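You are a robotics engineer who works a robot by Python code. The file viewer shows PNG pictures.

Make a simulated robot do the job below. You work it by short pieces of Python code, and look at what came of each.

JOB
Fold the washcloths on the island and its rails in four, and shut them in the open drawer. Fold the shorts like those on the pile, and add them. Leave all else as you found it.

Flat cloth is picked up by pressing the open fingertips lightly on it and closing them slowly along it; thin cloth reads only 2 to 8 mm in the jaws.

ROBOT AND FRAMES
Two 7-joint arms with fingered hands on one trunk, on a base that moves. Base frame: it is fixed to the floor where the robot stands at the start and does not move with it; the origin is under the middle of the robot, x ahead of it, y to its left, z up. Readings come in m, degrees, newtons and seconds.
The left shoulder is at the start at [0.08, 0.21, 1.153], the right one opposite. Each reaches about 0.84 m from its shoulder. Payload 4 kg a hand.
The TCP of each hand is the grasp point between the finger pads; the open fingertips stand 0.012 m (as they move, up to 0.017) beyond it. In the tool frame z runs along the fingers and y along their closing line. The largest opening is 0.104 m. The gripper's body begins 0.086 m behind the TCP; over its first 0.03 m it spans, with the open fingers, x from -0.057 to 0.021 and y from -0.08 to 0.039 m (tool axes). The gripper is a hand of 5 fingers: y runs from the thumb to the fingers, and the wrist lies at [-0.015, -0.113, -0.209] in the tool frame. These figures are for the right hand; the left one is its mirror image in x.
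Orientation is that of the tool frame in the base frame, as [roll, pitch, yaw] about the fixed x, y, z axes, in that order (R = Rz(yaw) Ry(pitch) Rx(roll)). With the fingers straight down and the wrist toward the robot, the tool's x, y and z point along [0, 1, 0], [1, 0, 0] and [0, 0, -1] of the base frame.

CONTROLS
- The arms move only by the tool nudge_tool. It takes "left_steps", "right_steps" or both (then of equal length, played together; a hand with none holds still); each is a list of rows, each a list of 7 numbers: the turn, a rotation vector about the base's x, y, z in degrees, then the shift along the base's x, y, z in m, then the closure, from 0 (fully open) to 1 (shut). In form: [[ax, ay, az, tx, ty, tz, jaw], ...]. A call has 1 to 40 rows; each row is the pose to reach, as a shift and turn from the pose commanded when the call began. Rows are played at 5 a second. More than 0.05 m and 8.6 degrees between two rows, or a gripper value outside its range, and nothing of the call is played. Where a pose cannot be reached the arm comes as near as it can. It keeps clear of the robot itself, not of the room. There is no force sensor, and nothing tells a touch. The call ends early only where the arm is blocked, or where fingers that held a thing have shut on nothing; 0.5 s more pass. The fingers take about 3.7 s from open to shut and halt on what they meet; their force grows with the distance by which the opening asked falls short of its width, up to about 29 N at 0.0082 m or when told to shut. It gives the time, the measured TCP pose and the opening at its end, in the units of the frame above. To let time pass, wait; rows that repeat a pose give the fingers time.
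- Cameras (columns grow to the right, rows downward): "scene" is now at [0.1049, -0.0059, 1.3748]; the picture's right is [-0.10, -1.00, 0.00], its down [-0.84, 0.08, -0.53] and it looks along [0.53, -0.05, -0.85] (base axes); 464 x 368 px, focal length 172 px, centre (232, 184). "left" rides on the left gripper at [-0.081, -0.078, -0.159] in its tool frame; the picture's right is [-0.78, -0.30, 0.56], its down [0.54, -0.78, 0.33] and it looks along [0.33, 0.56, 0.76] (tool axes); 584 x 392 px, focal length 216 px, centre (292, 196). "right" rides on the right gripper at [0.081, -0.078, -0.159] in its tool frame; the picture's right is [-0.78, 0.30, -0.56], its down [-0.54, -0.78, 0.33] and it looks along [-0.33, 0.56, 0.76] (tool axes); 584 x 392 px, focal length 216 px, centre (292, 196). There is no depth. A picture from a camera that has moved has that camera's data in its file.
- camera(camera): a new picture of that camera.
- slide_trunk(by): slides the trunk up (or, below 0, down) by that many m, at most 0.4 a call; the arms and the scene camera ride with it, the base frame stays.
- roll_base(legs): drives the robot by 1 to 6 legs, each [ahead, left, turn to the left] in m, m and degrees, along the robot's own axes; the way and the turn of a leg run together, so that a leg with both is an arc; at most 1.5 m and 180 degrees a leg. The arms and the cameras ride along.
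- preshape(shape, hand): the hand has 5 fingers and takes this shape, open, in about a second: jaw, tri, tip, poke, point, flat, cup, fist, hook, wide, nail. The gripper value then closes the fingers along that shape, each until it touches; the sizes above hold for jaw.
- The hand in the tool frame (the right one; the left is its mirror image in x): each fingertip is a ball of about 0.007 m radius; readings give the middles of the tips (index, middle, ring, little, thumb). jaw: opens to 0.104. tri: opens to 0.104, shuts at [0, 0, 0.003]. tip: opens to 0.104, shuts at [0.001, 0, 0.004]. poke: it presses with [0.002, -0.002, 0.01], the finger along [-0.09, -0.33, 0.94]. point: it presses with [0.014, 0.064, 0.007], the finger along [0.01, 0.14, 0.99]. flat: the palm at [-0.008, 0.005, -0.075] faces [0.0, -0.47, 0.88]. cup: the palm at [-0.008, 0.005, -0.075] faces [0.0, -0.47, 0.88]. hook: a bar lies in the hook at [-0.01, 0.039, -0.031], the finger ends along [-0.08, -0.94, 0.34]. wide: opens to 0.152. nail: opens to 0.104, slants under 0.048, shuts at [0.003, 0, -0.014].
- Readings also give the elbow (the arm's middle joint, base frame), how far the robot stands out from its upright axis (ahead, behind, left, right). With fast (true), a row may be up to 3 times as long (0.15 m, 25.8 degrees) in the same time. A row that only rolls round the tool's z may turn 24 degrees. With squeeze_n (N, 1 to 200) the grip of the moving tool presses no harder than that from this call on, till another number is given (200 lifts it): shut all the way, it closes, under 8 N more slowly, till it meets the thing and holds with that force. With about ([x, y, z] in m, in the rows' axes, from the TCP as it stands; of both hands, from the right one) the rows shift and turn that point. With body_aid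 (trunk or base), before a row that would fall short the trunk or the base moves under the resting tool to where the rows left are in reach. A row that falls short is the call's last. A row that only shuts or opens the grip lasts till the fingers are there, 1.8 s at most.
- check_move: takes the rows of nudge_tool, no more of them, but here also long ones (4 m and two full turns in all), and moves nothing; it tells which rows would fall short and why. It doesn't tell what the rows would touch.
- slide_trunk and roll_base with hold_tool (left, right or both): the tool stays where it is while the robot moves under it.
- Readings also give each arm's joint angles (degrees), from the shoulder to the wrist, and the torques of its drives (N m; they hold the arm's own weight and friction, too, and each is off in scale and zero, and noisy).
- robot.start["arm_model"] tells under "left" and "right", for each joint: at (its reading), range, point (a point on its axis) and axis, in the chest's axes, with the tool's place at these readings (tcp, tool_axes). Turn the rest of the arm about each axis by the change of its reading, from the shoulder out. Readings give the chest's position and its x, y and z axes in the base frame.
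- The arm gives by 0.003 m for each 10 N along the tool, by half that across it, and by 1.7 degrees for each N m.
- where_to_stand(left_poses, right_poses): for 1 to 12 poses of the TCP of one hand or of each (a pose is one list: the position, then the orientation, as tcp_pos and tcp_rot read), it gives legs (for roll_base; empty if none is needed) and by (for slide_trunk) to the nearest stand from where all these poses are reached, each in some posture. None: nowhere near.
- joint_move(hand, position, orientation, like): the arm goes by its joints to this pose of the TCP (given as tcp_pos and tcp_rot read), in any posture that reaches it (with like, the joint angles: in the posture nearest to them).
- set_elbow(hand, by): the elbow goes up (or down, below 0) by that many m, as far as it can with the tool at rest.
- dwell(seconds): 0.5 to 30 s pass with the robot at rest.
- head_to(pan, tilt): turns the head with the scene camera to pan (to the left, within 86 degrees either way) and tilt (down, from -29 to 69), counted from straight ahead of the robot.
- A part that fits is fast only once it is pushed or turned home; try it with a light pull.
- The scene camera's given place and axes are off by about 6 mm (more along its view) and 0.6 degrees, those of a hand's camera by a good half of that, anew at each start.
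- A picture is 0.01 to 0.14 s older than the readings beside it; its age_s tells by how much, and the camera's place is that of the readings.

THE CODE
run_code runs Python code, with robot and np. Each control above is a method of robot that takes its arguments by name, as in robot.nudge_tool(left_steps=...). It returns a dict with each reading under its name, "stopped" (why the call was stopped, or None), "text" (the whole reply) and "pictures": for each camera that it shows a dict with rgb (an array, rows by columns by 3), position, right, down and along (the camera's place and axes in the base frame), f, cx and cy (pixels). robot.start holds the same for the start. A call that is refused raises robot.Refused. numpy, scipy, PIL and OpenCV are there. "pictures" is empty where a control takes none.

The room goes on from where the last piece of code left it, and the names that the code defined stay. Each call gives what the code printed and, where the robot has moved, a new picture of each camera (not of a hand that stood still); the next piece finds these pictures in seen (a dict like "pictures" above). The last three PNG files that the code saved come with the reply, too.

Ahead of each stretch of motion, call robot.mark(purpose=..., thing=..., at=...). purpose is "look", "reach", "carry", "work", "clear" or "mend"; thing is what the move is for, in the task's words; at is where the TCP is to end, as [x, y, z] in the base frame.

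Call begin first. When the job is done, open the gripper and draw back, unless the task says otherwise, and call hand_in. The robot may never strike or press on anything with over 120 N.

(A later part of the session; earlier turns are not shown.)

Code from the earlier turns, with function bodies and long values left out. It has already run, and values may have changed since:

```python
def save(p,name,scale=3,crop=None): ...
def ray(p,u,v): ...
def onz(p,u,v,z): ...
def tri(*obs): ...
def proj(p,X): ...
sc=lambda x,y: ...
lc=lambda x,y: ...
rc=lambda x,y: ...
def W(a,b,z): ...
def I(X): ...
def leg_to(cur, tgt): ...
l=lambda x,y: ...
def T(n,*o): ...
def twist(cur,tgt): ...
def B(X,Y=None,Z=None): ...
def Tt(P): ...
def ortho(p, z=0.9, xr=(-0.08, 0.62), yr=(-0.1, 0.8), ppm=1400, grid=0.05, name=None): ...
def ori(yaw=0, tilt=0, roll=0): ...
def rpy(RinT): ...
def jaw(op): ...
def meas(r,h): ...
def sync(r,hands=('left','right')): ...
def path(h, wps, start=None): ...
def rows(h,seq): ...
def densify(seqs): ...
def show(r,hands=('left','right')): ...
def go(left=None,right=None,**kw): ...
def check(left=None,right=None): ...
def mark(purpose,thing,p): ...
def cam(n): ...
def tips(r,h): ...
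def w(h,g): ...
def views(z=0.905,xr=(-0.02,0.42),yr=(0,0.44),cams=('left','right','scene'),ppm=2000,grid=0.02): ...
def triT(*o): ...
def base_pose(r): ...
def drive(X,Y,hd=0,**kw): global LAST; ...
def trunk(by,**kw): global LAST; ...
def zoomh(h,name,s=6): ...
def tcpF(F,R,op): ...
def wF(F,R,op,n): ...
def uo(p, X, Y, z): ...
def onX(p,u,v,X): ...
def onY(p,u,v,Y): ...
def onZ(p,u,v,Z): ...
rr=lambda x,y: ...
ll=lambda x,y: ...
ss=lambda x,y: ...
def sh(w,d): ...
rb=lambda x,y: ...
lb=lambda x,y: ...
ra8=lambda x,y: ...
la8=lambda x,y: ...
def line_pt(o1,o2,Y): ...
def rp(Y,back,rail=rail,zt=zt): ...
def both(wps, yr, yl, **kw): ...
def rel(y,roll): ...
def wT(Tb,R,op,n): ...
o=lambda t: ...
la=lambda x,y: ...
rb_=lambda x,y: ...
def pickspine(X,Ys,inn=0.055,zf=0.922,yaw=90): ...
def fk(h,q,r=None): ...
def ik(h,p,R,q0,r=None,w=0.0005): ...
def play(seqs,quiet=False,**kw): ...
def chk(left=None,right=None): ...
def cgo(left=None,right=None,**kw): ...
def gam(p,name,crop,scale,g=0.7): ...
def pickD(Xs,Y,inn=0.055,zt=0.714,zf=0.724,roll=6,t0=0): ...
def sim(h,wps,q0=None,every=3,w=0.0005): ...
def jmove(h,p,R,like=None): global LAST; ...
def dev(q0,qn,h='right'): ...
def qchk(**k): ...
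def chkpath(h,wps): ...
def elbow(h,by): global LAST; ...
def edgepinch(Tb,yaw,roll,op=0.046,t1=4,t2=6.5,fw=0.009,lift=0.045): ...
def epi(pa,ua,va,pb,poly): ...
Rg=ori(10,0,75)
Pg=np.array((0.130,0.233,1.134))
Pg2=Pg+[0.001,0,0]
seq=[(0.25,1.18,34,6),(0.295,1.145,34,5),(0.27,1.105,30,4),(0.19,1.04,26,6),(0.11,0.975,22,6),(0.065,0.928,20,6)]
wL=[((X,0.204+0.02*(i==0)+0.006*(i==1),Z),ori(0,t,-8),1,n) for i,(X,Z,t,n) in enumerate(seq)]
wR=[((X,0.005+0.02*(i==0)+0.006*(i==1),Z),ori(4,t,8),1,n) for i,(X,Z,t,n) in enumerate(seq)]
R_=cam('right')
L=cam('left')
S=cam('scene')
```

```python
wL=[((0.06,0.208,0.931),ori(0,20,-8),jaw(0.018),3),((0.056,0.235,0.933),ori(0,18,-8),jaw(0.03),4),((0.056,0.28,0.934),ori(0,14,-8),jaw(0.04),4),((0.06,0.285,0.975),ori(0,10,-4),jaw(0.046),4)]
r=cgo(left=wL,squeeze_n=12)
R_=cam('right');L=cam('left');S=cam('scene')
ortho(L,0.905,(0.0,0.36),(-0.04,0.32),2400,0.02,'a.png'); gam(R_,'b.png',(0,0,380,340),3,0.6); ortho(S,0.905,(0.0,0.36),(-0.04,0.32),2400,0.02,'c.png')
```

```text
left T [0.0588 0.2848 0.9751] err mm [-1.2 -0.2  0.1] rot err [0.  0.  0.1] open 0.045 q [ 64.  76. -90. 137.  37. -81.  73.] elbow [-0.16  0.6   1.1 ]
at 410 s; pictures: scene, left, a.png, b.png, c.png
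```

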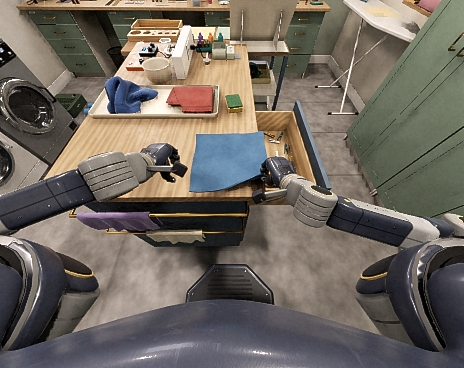

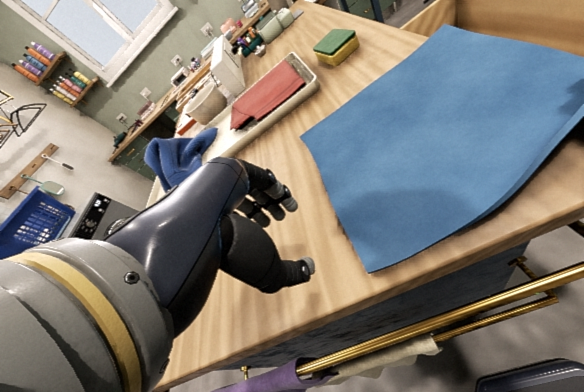

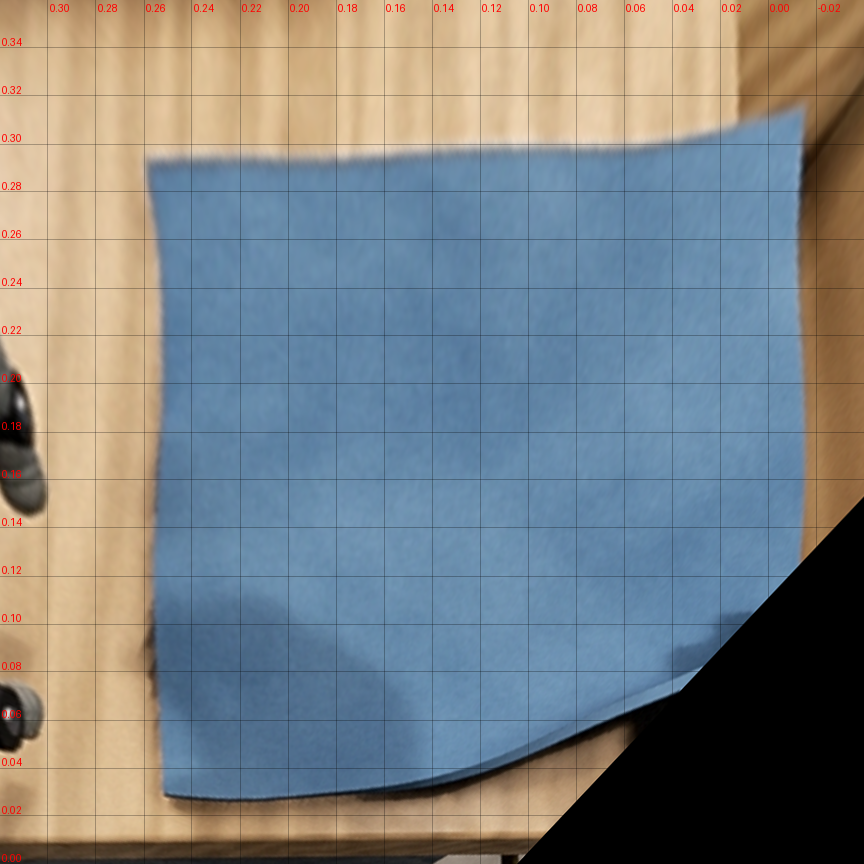

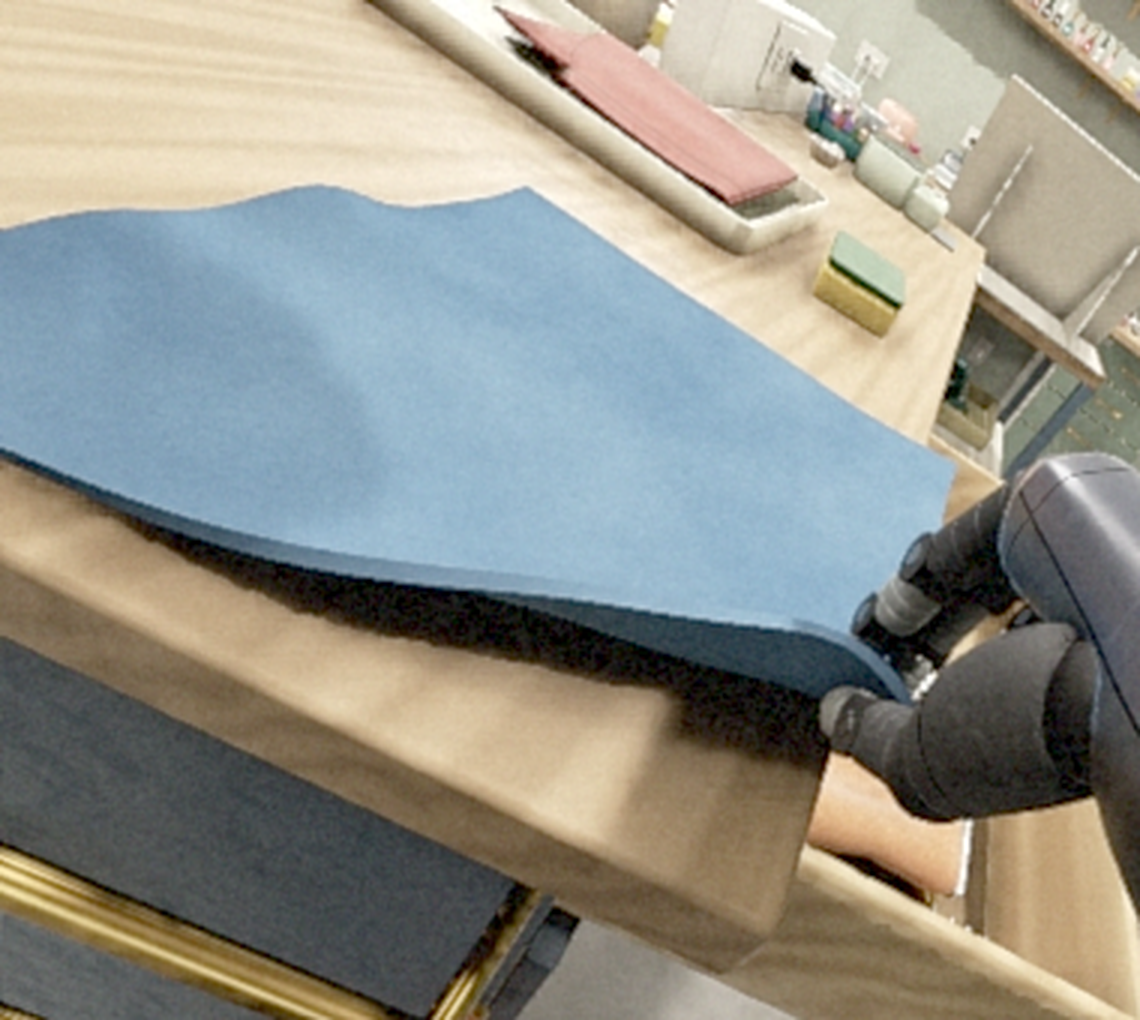

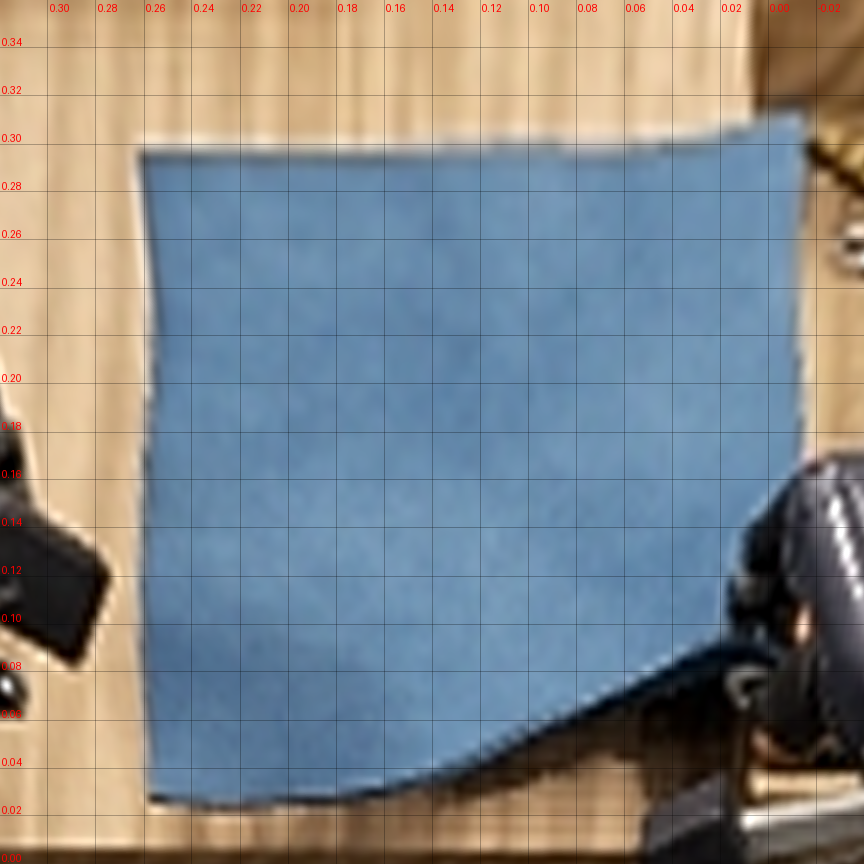

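```python
app,cl=edgepinch((0.0155,0.228,0.9058),0,-2,t1=4,t2=6.5,lift=0.02)
mark('reach','blue washcloth',cl[-1][0])
app[0]=(app[0][0],app[0][1],app[0][2],6)
r=cgo(left=app+cl,squeeze_n=12)
gam(cam('left'),'a.png',(200,100,480,340),4,0.6); gam(cam('right'),'b.png',(0,0,380,340),3,0.6)
```

```text
left T [0.0531 0.2287 0.9311] err mm [-1.2  0.6  0.3] rot err [ 0.1  0.1 -0.3] open 0.0138 q [ 46.  72. -97. 131.  29. -90.  83.] elbow [-0.09  0.55  1.09]
at 416 s; pictures: scene, left, a.png, b.png
```

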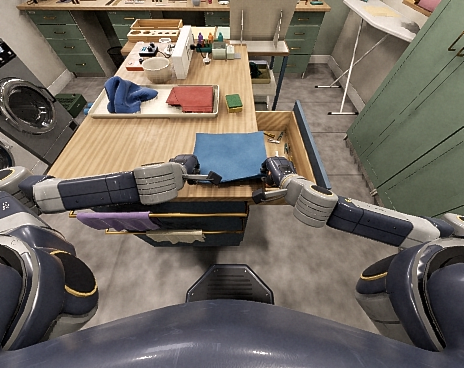

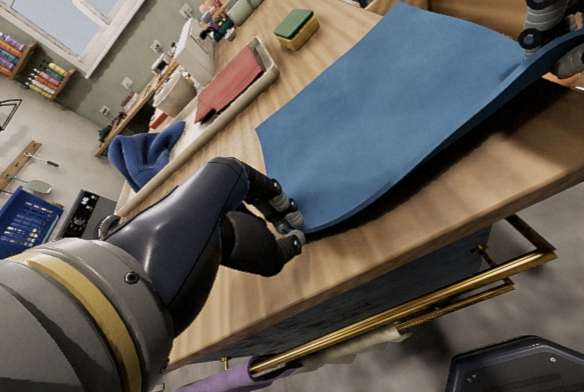

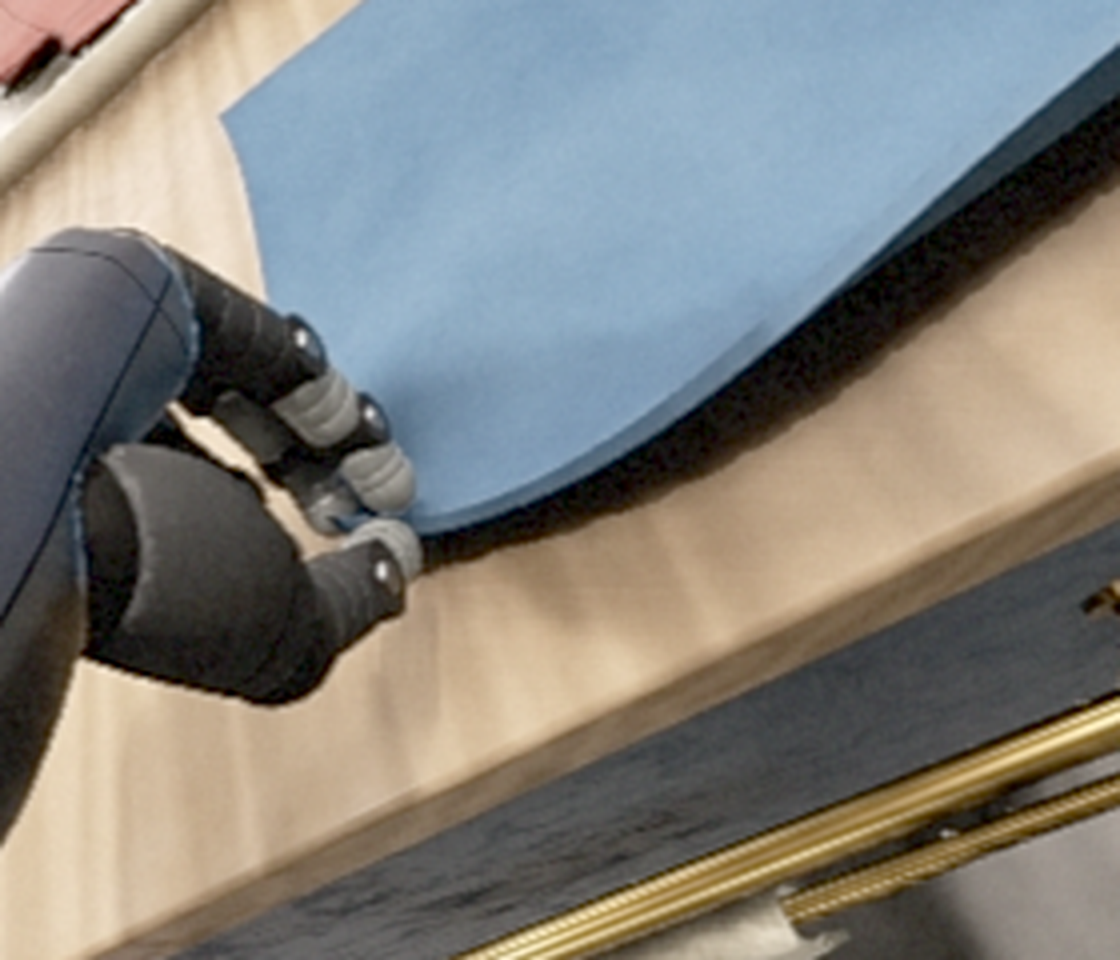

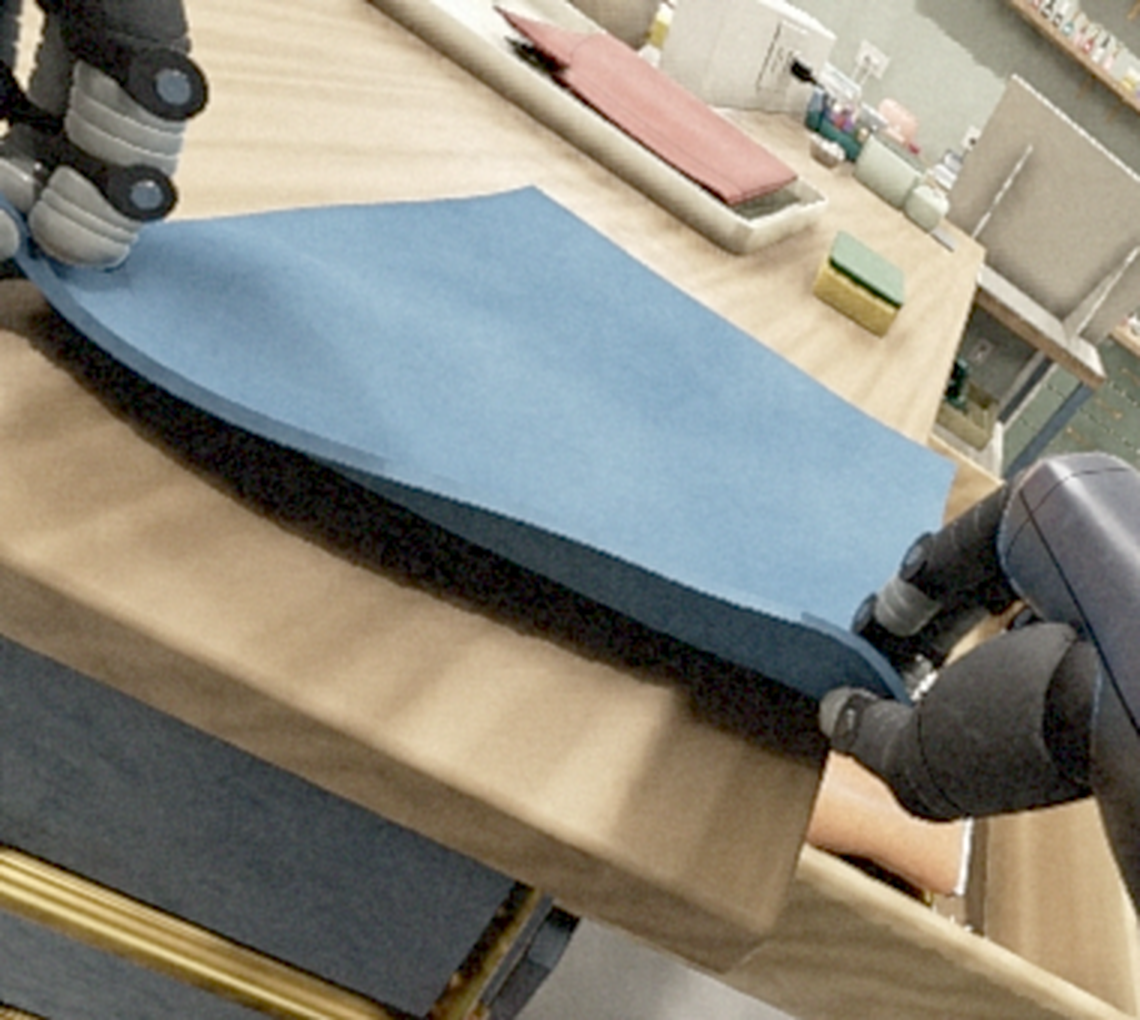

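```python
mark('work','blue washcloth',(0.26,0.004,0.93))
wL=[((0.072,0.228,0.975),ori(0,12,-4),1,4),((0.105,0.228,1.003),ori(0,10,-5),1,4)]
wR=[((0.08,0.005,0.972),ori(2,16,7),1,4),((0.11,0.005,0.998),ori(0,12,6),1,4)]
r=cgo(left=wL,right=wR,squeeze_n=12)
gam(cam('left'),'a.png',(200,100,480,340),4,0.6); gam(cam('right'),'b.png',(0,0,380,340),3,0.6)
```

```text
left T [0.1044 0.2279 1.0032] err mm [-0.6 -0.1  0.2] rot err [0.3 0.1 0.2] open 0.0115 q [ 45.  79. -81. 126.  41. -89.  76.] elbow [-0.08  0.55  1.12]
right T [0.1101 0.0053 0.9982] err mm [0.1 0.3 0.2] rot err [ 0.2 -0.1  0.3] open 0.0063 q [ 47.  76. -82. 126.  37. -84.  73.] elbow [-0.1  -0.32  1.1 ]
at 419 s; pictures: scene, right, left, a.png, b.png
```

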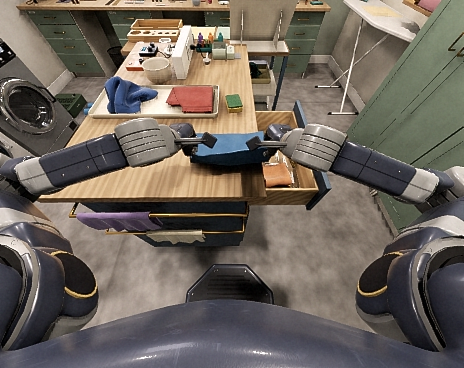

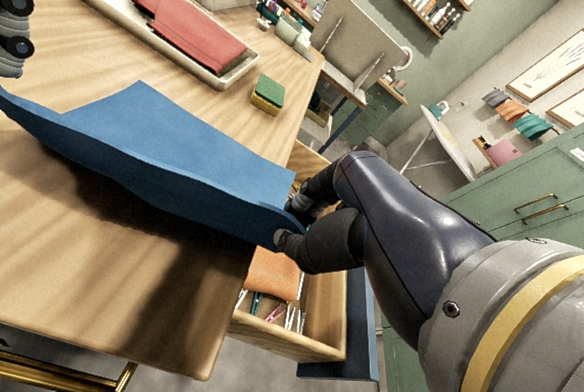

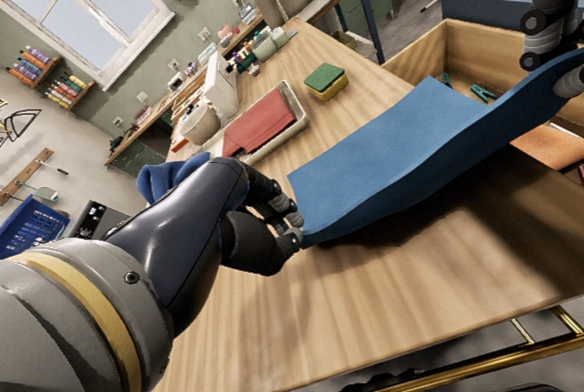

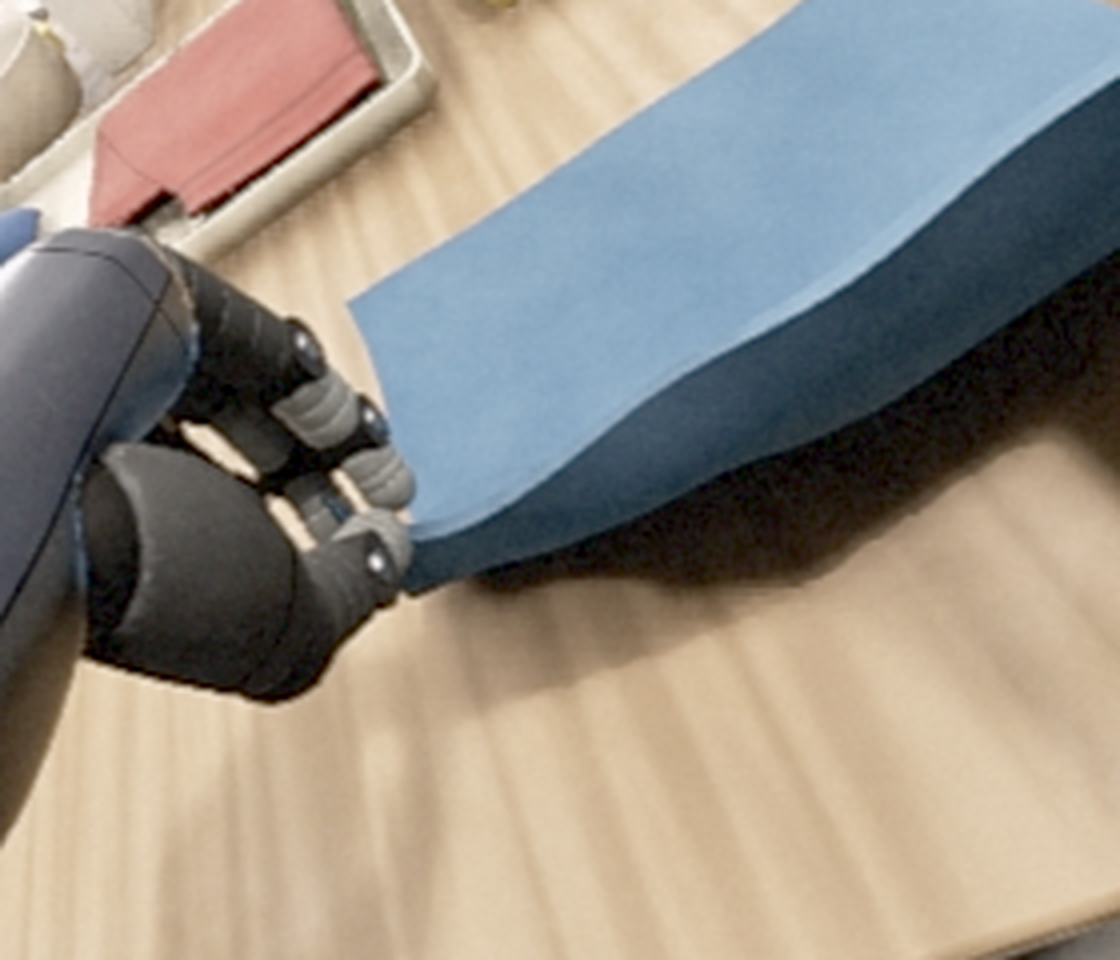

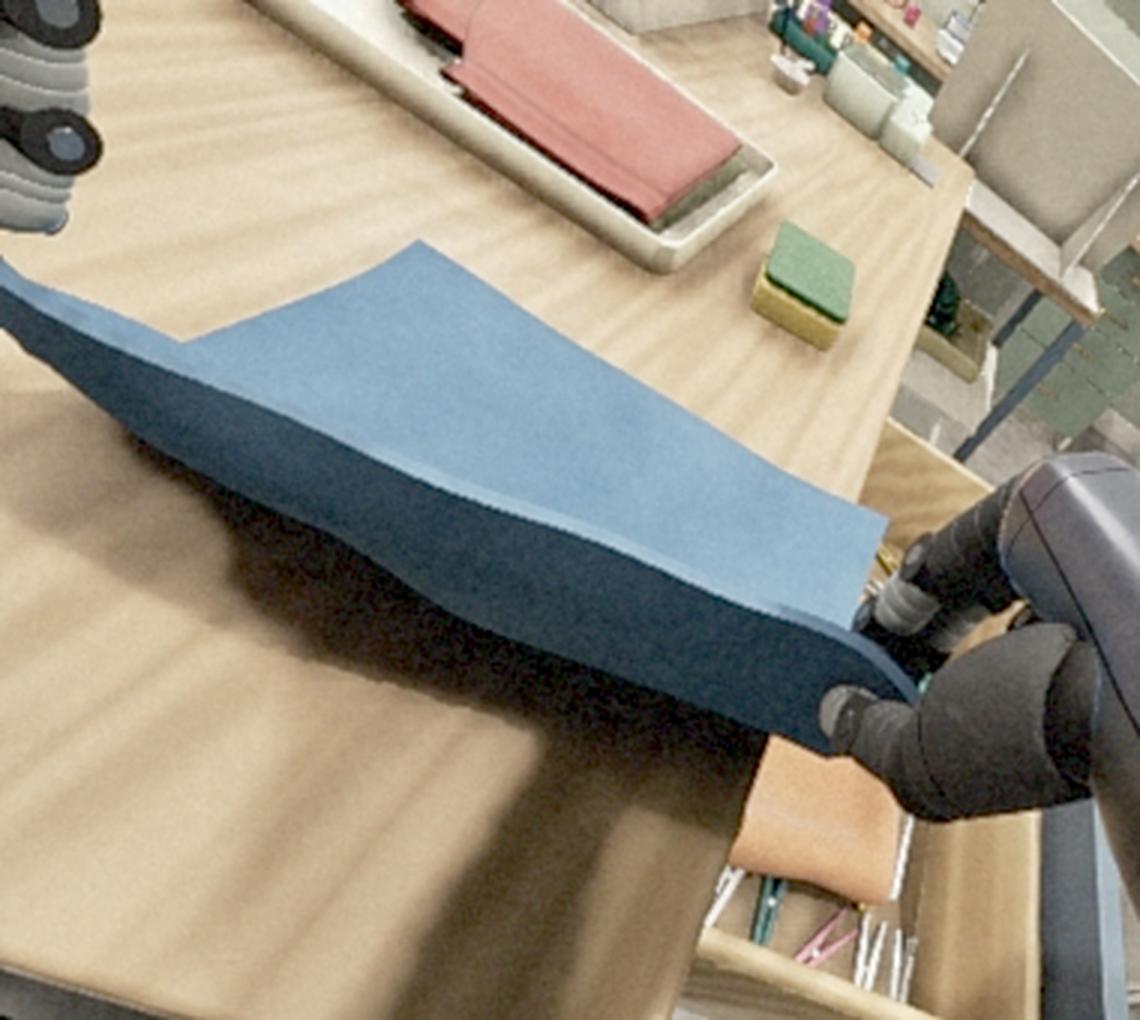

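```python
wL=[((0.16,0.231,1.017),ori(0,7,-5),1,4),((0.218,0.234,1.003),ori(0,2,-5),1,4),((0.26,0.236,0.968),ori(0,-3,-5),1,4),((0.276,0.236,0.938),ori(0,-7,-5),1,3)]
wR=[((0.16,0.004,1.007),ori(0,7,6),1,4),((0.212,0.003,0.993),ori(0,1,6),1,4),((0.25,0.003,0.963),ori(0,-5,6),1,4),((0.265,0.003,0.938),ori(0,-10,6),1,3)]
r=cgo(left=wL,right=wR,squeeze_n=12)
views(0.91,(0.10,0.38),(-0.06,0.30),ppm=2600)
```

```text
left T [0.2756 0.2366 0.9396] err mm [-0.4  0.6  1.6] rot err [-0.2 -0.2  0.1] open 0.0073 q [ 28.  79. -78.  72.  58. -72.  46.] elbow [-0.02  0.48  1.11]
right T [0.2652 0.0028 0.9379] err mm [ 0.2 -0.2 -0.1] rot err [0.3 0.  0.3] open 0.0065 q [ 27.  78. -76.  70.  60. -75.  43.] elbow [-0.03 -0.24  1.11]
at 423 s; pictures: scene, right, left, a.png, b.png, c.png
```

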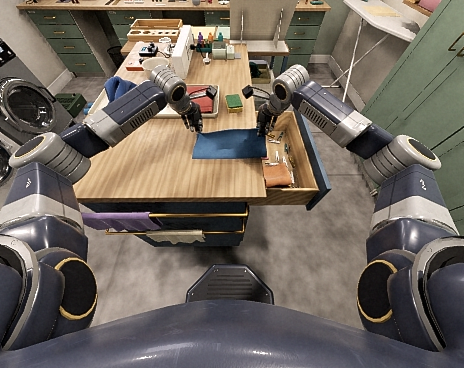

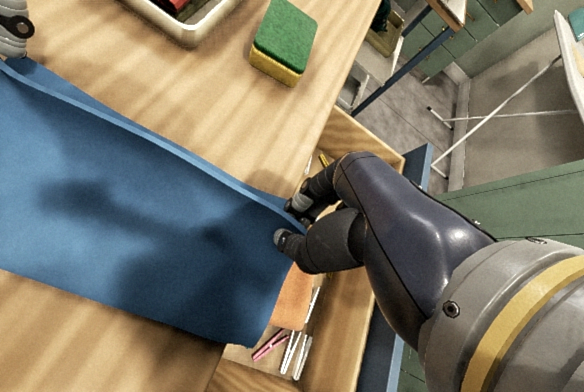

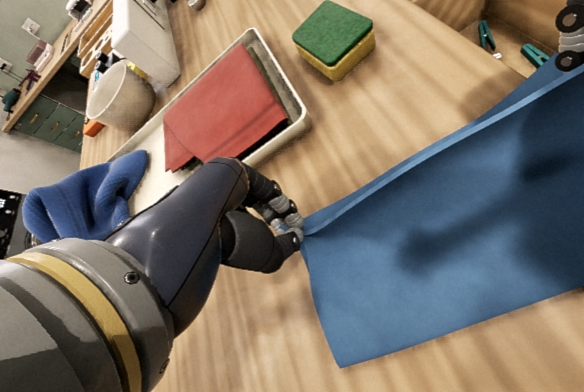

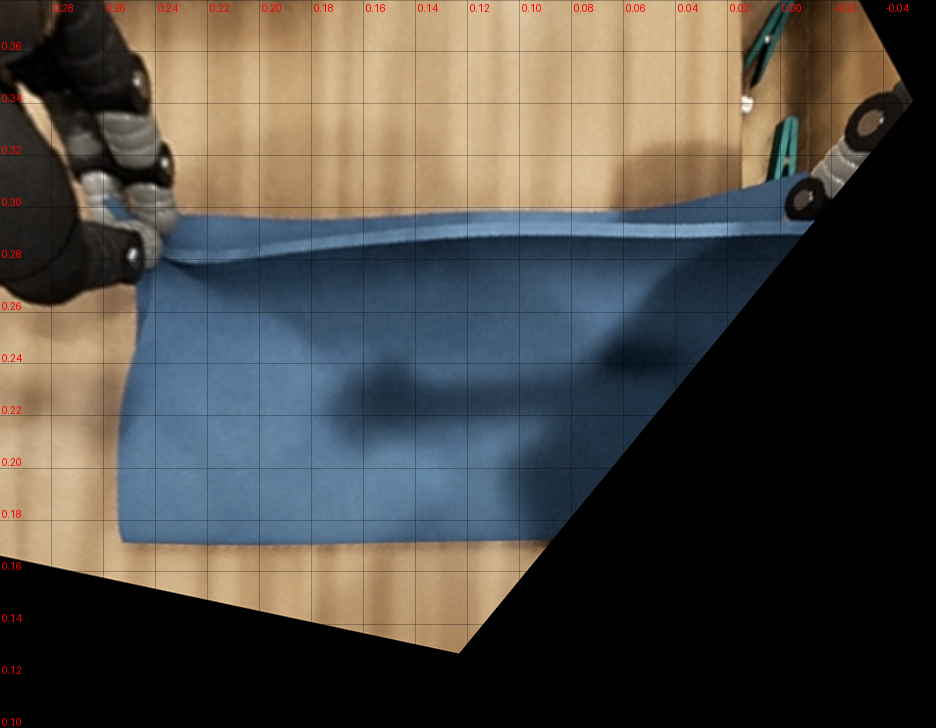

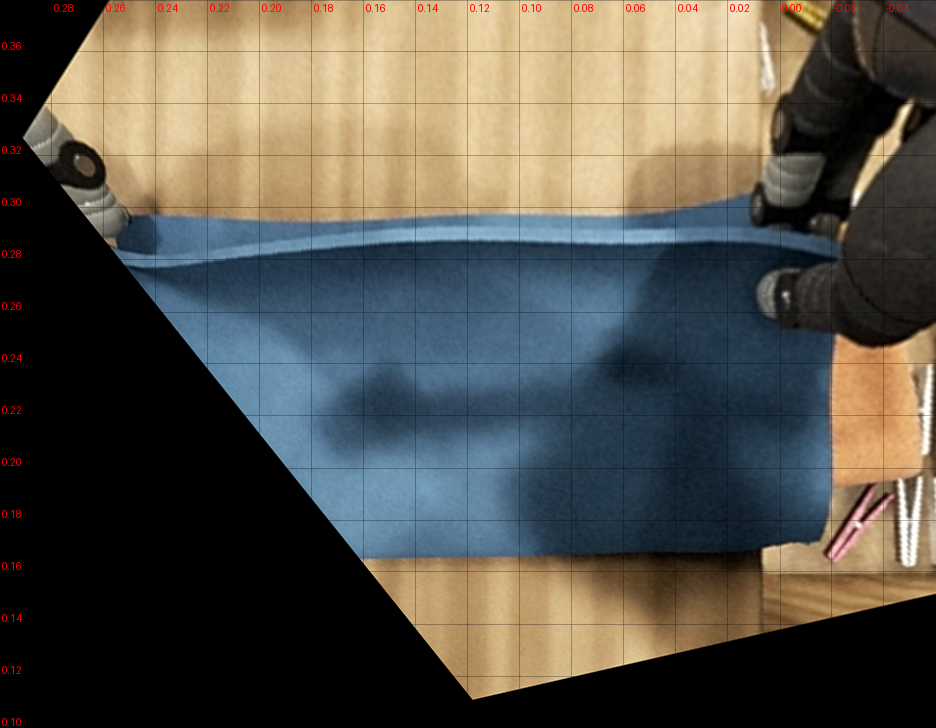

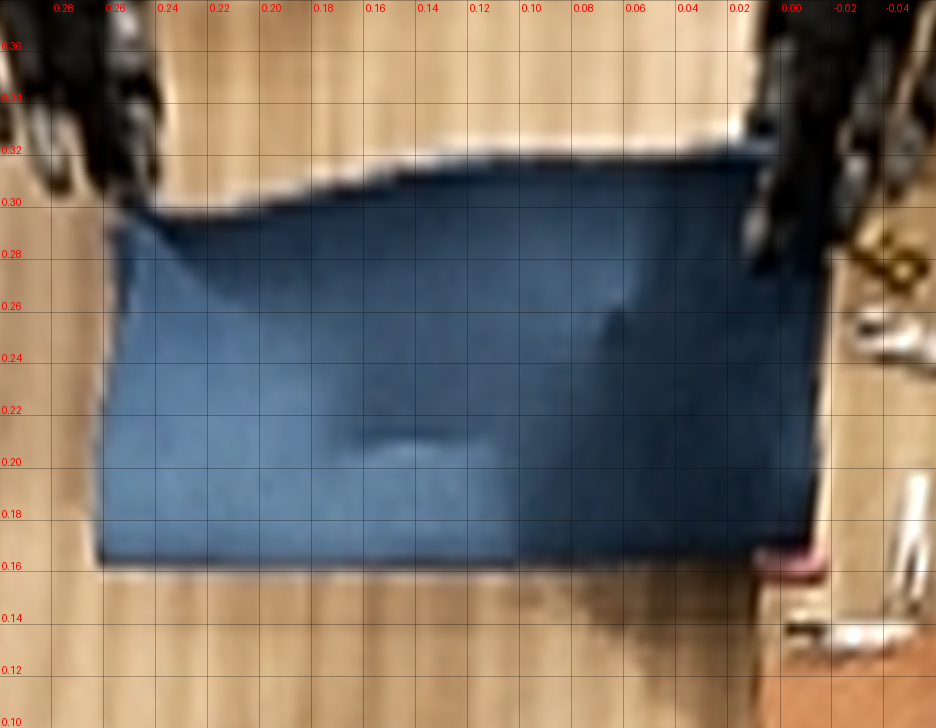

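```python
mark('clear','blue washcloth',(0.228,-0.07,0.95))
wL=[((0.278,0.236,0.928),ori(0,-7,-5),1,2),wT((0.270,0.236,0.928),ori(0,-7,-5),0.022,4),wT((0.285,0.24,0.935),ori(0,-5,-5),0.03,2),((0.30,0.26,0.99),ori(-4,2,-5),jaw(0.04),4),((0.24,0.33,1.03),ori(-10,8,-4),jaw(0.046),5),((0.17,0.40,1.03),ori(-14,10,-4),jaw(0.046),7)]
wR=[((0.266,0.003,0.930),ori(0,-10,6),1,2),wT((0.260,0.003,0.929),ori(0,-10,6),0.022,4),wT((0.292,0.003,0.929),ori(0,-6,6),0.03,3),((0.305,-0.005,0.98),ori(6,6,5),jaw(0.04),3),((0.25,-0.05,0.985),ori(40,32,3),jaw(0.05),6),((0.228,-0.07,0.95),ori(88,35,0),jaw(0.06),7)]
sim('right',wR)
print(chkpath('right',wR+[((0.228,0.0,0.91),ori(90,38,0),1,3),((0.235,0.2,0.94),ori(90,-12,0),1,8)]))
```

```text
[0.27 0.   0.93] [ 26.  78. -77.  69.  60. -74.  43.] 0.0 elb [-0.02 -0.24  1.11] wr [ 0.19 -0.03  1.15]
[0.28 0.   0.93] [ 24.  78. -76.  65.  60. -73.  41.] 0.0 elb [-0.02 -0.23  1.11] wr [ 0.2  -0.03  1.15]
[0.31 0.   0.93] [ 21.  79. -76.  58.  59. -67.  39.] 0.0 elb [-0.01 -0.22  1.11] wr [ 0.22 -0.03  1.15]
[ 0.3  -0.    0.98] [ 30.  79. -76.  74.  54. -63.  39.] 0.0 elb [-0.04 -0.26  1.11] wr [ 0.17 -0.05  1.17]
[ 0.28 -0.03  0.98] [ 46.  71. -76.  86.  62. -46.  16.] 0.0 elb [-0.1  -0.31  1.07] wr [ 0.13 -0.13  1.14]
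[ 0.25 -0.05  0.98] [ 57.  59. -70.  87.  90. -42. -32.] 0.0 elb [-0.16 -0.31  1.01] wr [ 0.11 -0.2   1.1 ]
[ 0.24 -0.06  0.97] [ 51.  58. -61.  69. 111. -64. -64.] 0.0 elb [-0.14 -0.3   1.01] wr [ 0.15 -0.26  1.08]
[ 0.23 -0.07  0.95] [ 40.  64. -57.  45. 120. -87. -86.] 0.0 elb [-0.09 -0.28  1.03] wr [ 0.21 -0.28  1.06]
[ 0.23 -0.07  0.95] [ 35.  68. -56.  34. 122. -94. -93.] 0.0 elb [-0.06 -0.26  1.05] wr [ 0.24 -0.28  1.06]
(True, 'every row is in reach\nright fingertips at the last pose, as now bent (base frame): [[0.943, 0.179, 0.935], [0.946, 0.163, 0.935], [0.947, 0.')
at 423 s; pictures: scene
```

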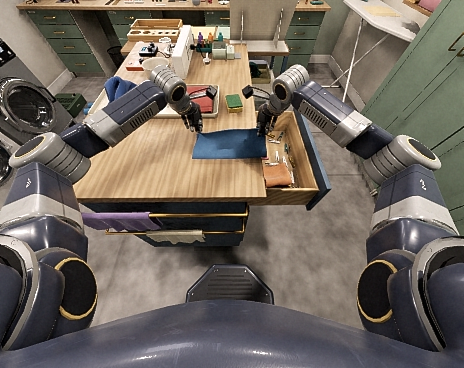

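```python
r=cgo(left=wL,right=wR,squeeze_n=12)
R_=cam('right');L=cam('left');S=cam('scene')
ortho(L,0.91,(0.10,0.38),(-0.06,0.30),2600,0.02,'a.png'); gam(R_,'b.png',(170,110,350,300),5.5,0.6); ortho(S,0.91,(0.10,0.38),(-0.06,0.30),2600,0.02,'c.png')
```

```text
left T [0.1691 0.4008 1.0301] err mm [-0.9  0.8  0.1] rot err [0.2 0.2 0.1] open 0.0455 q [ 72.  76. -69. 105.  72. -67.  15.] elbow [-0.2   0.61  1.1 ]
right T [ 0.2283 -0.0702  0.9494] err mm [ 0.3 -0.2 -0.6] rot err [ 0.  -0.   0.1] open 0.0585 q [ 35.  68. -59.  35. 125. -94. -93.] elbow [-0.07 -0.26  1.06]
at 429 s; pictures: scene, right, left, a.png, b.png, c.png
```

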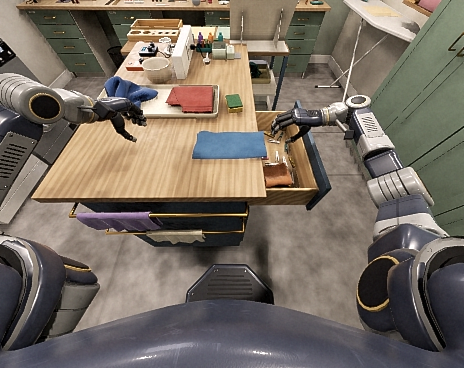

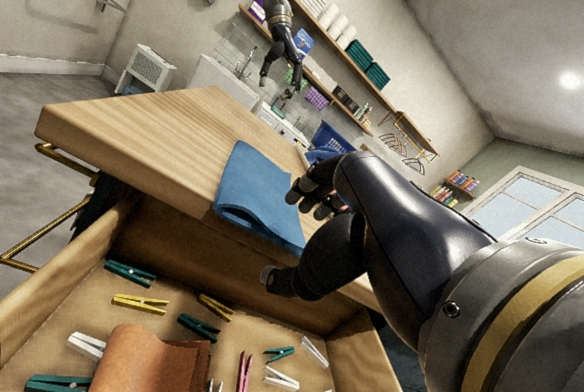

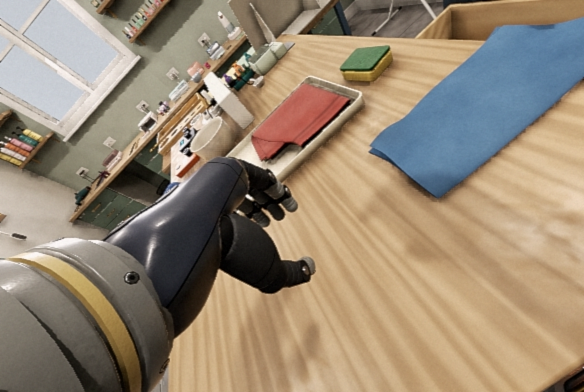

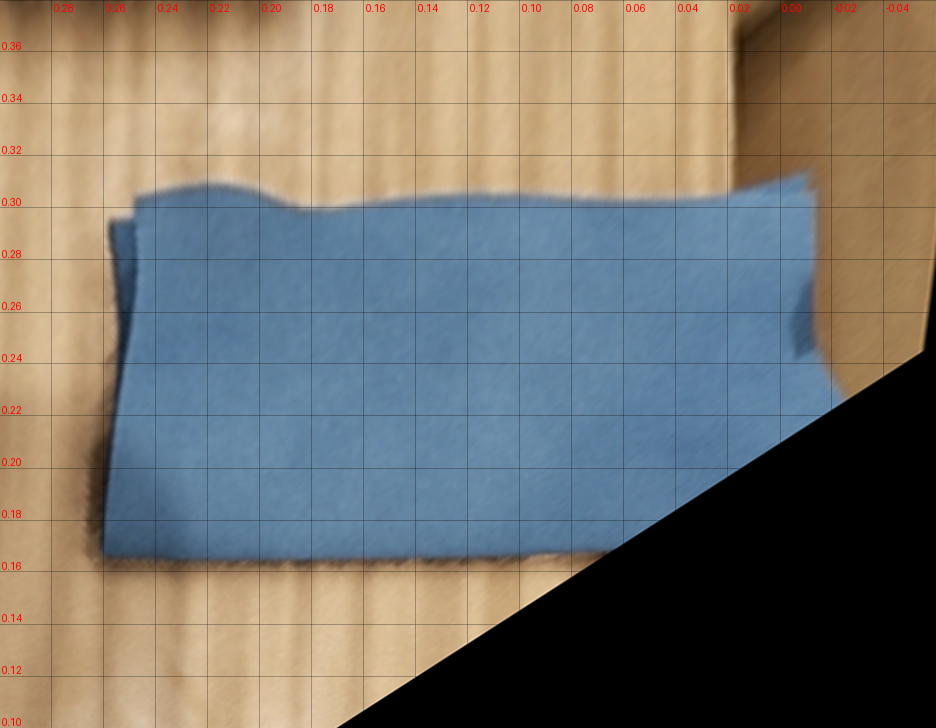

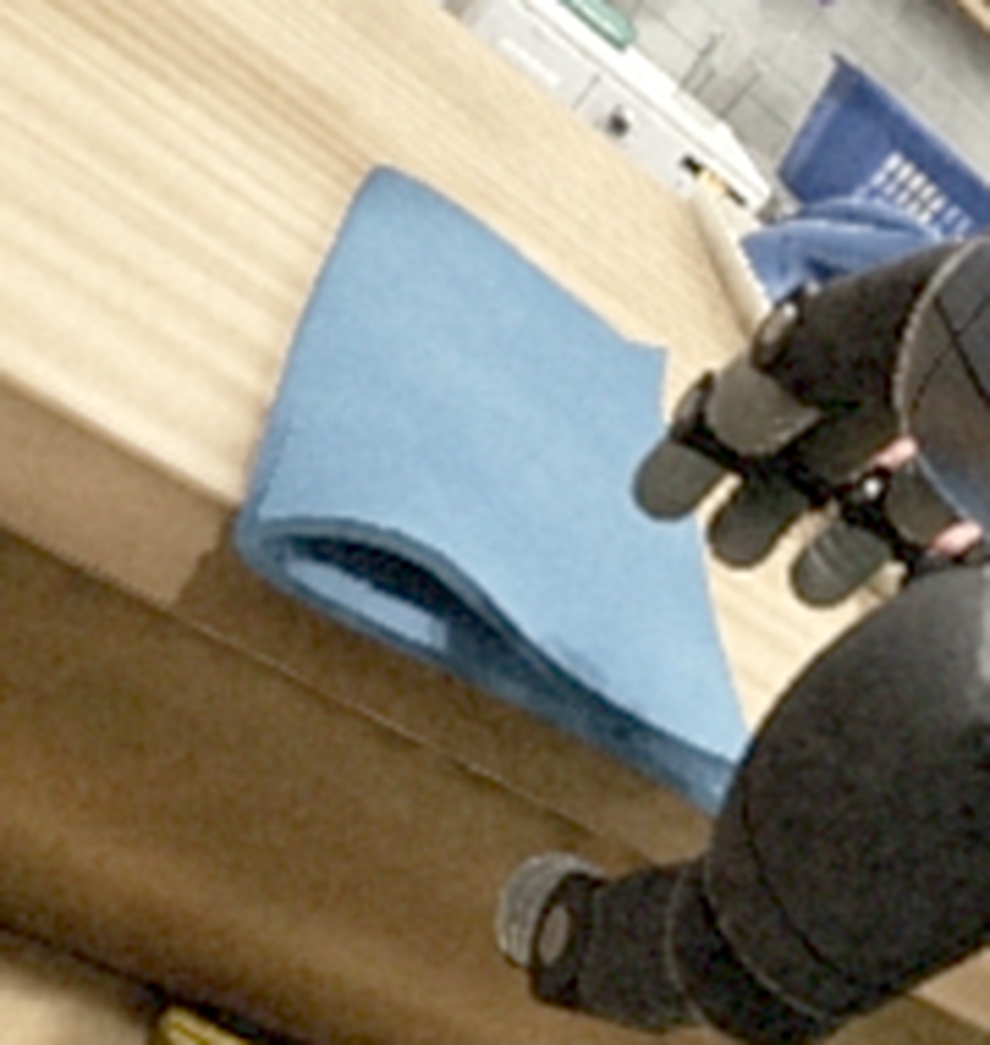

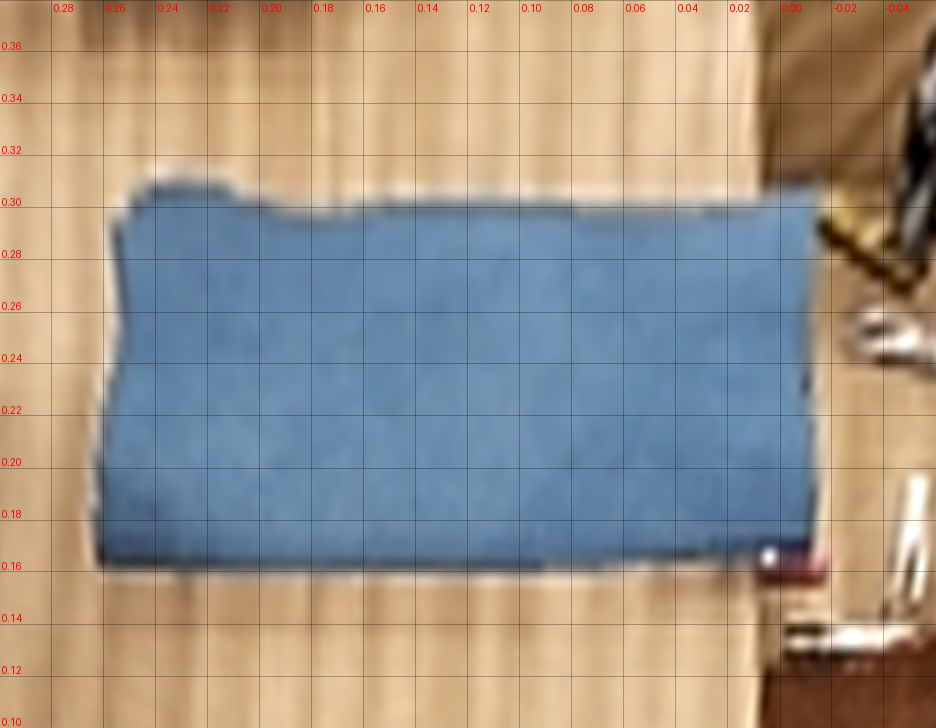

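```python
def endpinch(X,zf=0.0):
    R9=ori(90,38,0); w3=wT((X,-0.005,0.902+zf),R9,0.008,3)
    app=[wT((X,-0.05,0.886),R9,0.058,4),wT((X,-0.03,0.880),R9,0.056,2),wT((X,-0.009,0.881),R9,0.052,3)]
    cl=[wT((X,-0.0055,0.8872+zf),R9,0.030,5),wT((X,-0.005,0.8938+zf),R9,0.018,3),w3,(w3[0]+[0,0,0.001],R9,1,2),(None,None,1,1),((X,0.018,0.955),ori(90,34,0),1,5)]
    return app,cl
app,cl=endpinch(0.234)
mark('reach','blue washcloth',cl[2][0])
r=cgo(right=app+cl,squeeze_n=12)
gam(cam('right'),'a.png',(180,130,380,330),5,0.6); gam(cam('left'),'b.png',(350,0,584,220),4,0.6)
```

```text
right T [0.2345 0.0187 0.9542] err mm [ 0.5  0.7 -0.8] rot err [0.1 0.1 0.2] open 0.0127 q [ 29.  67. -61.  41. 125. -85. -88.] elbow [-0.05 -0.24  1.05]
at 436 s; pictures: scene, right, a.png, b.png
```

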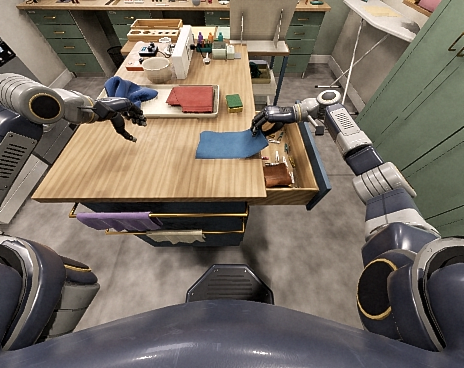

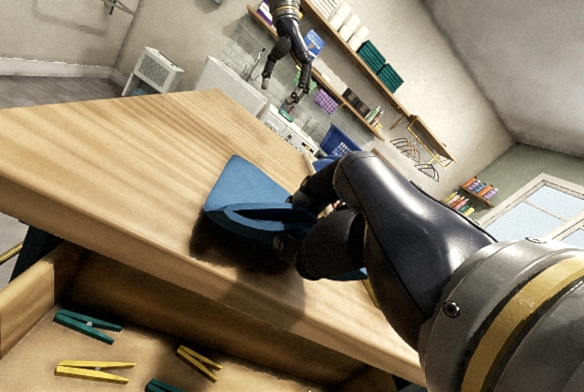

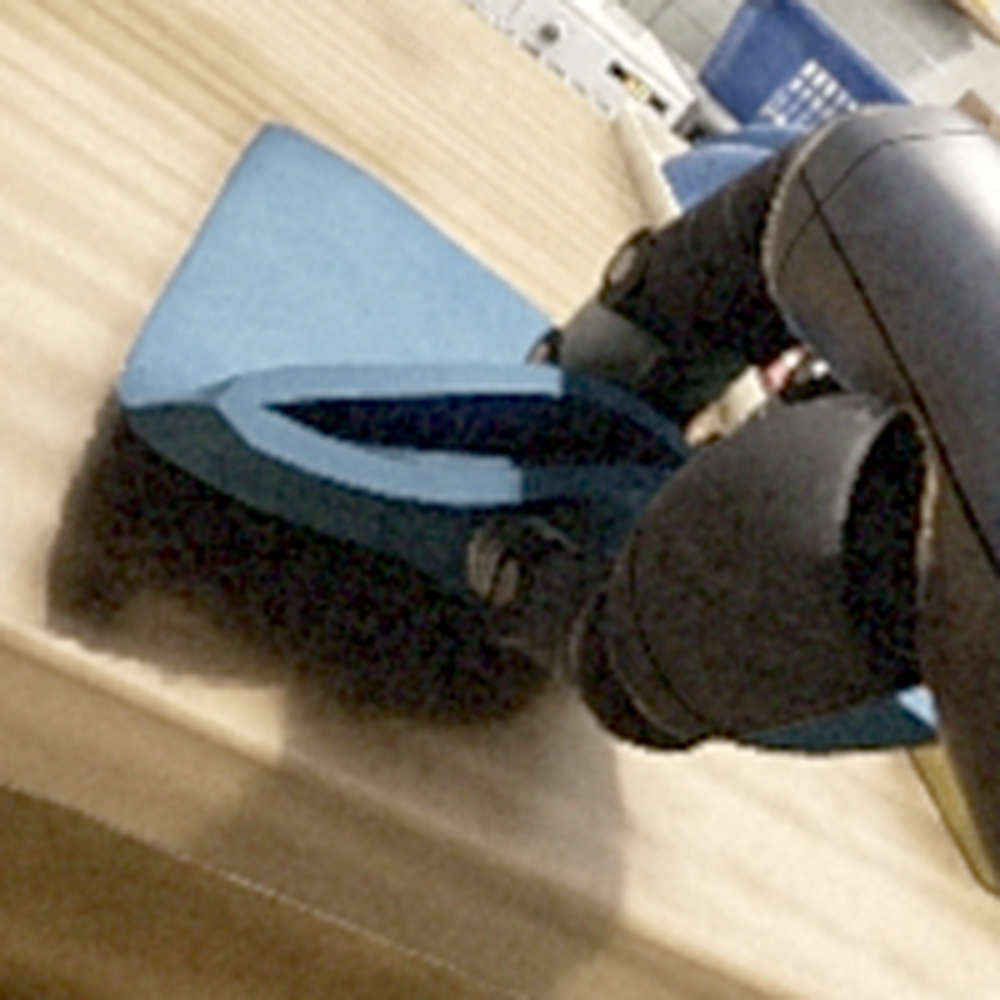

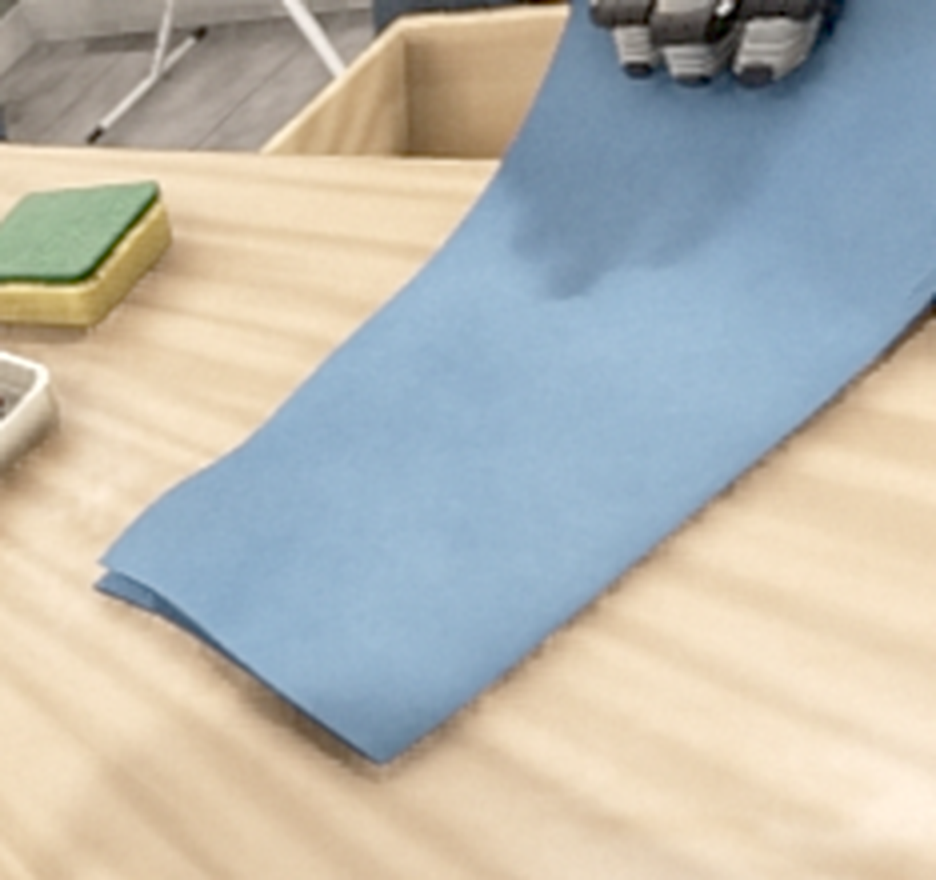

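```python
X=0.233
mark('work','blue washcloth',(X,0.19,0.945))
wR=[((X,0.06,0.99),ori(90,22,0),1,4),((X,0.115,1.0),ori(90,8,0),1,4),((X-0.001,0.163,0.98),ori(90,-5,0),1,4),((X-0.002,0.19,0.945),ori(90,-14,0),1,4)]
r=cgo(right=wR,squeeze_n=12)
ortho(cam('scene'),0.912,(0.12,0.36),(0.04,0.30),3000,0.02,'a.png')
gam(cam('left'),'b.png',(300,0,584,260),3.5,0.6);ortho(cam('right'),0.912,(0.12,0.36),(0.04,0.30),3000,0.02,'c.png')
```

```text
right T [0.2317 0.1911 0.9447] err mm [ 0.7  1.1 -0.3] rot err [-0.1 -0.2 -0. ] open 0.0097 q [ -8.  88. -83.  32. 101. -78. -53.] elbow [ 0.02 -0.07  1.16]
at 440 s; pictures: scene, right, a.png, b.png, c.png
```

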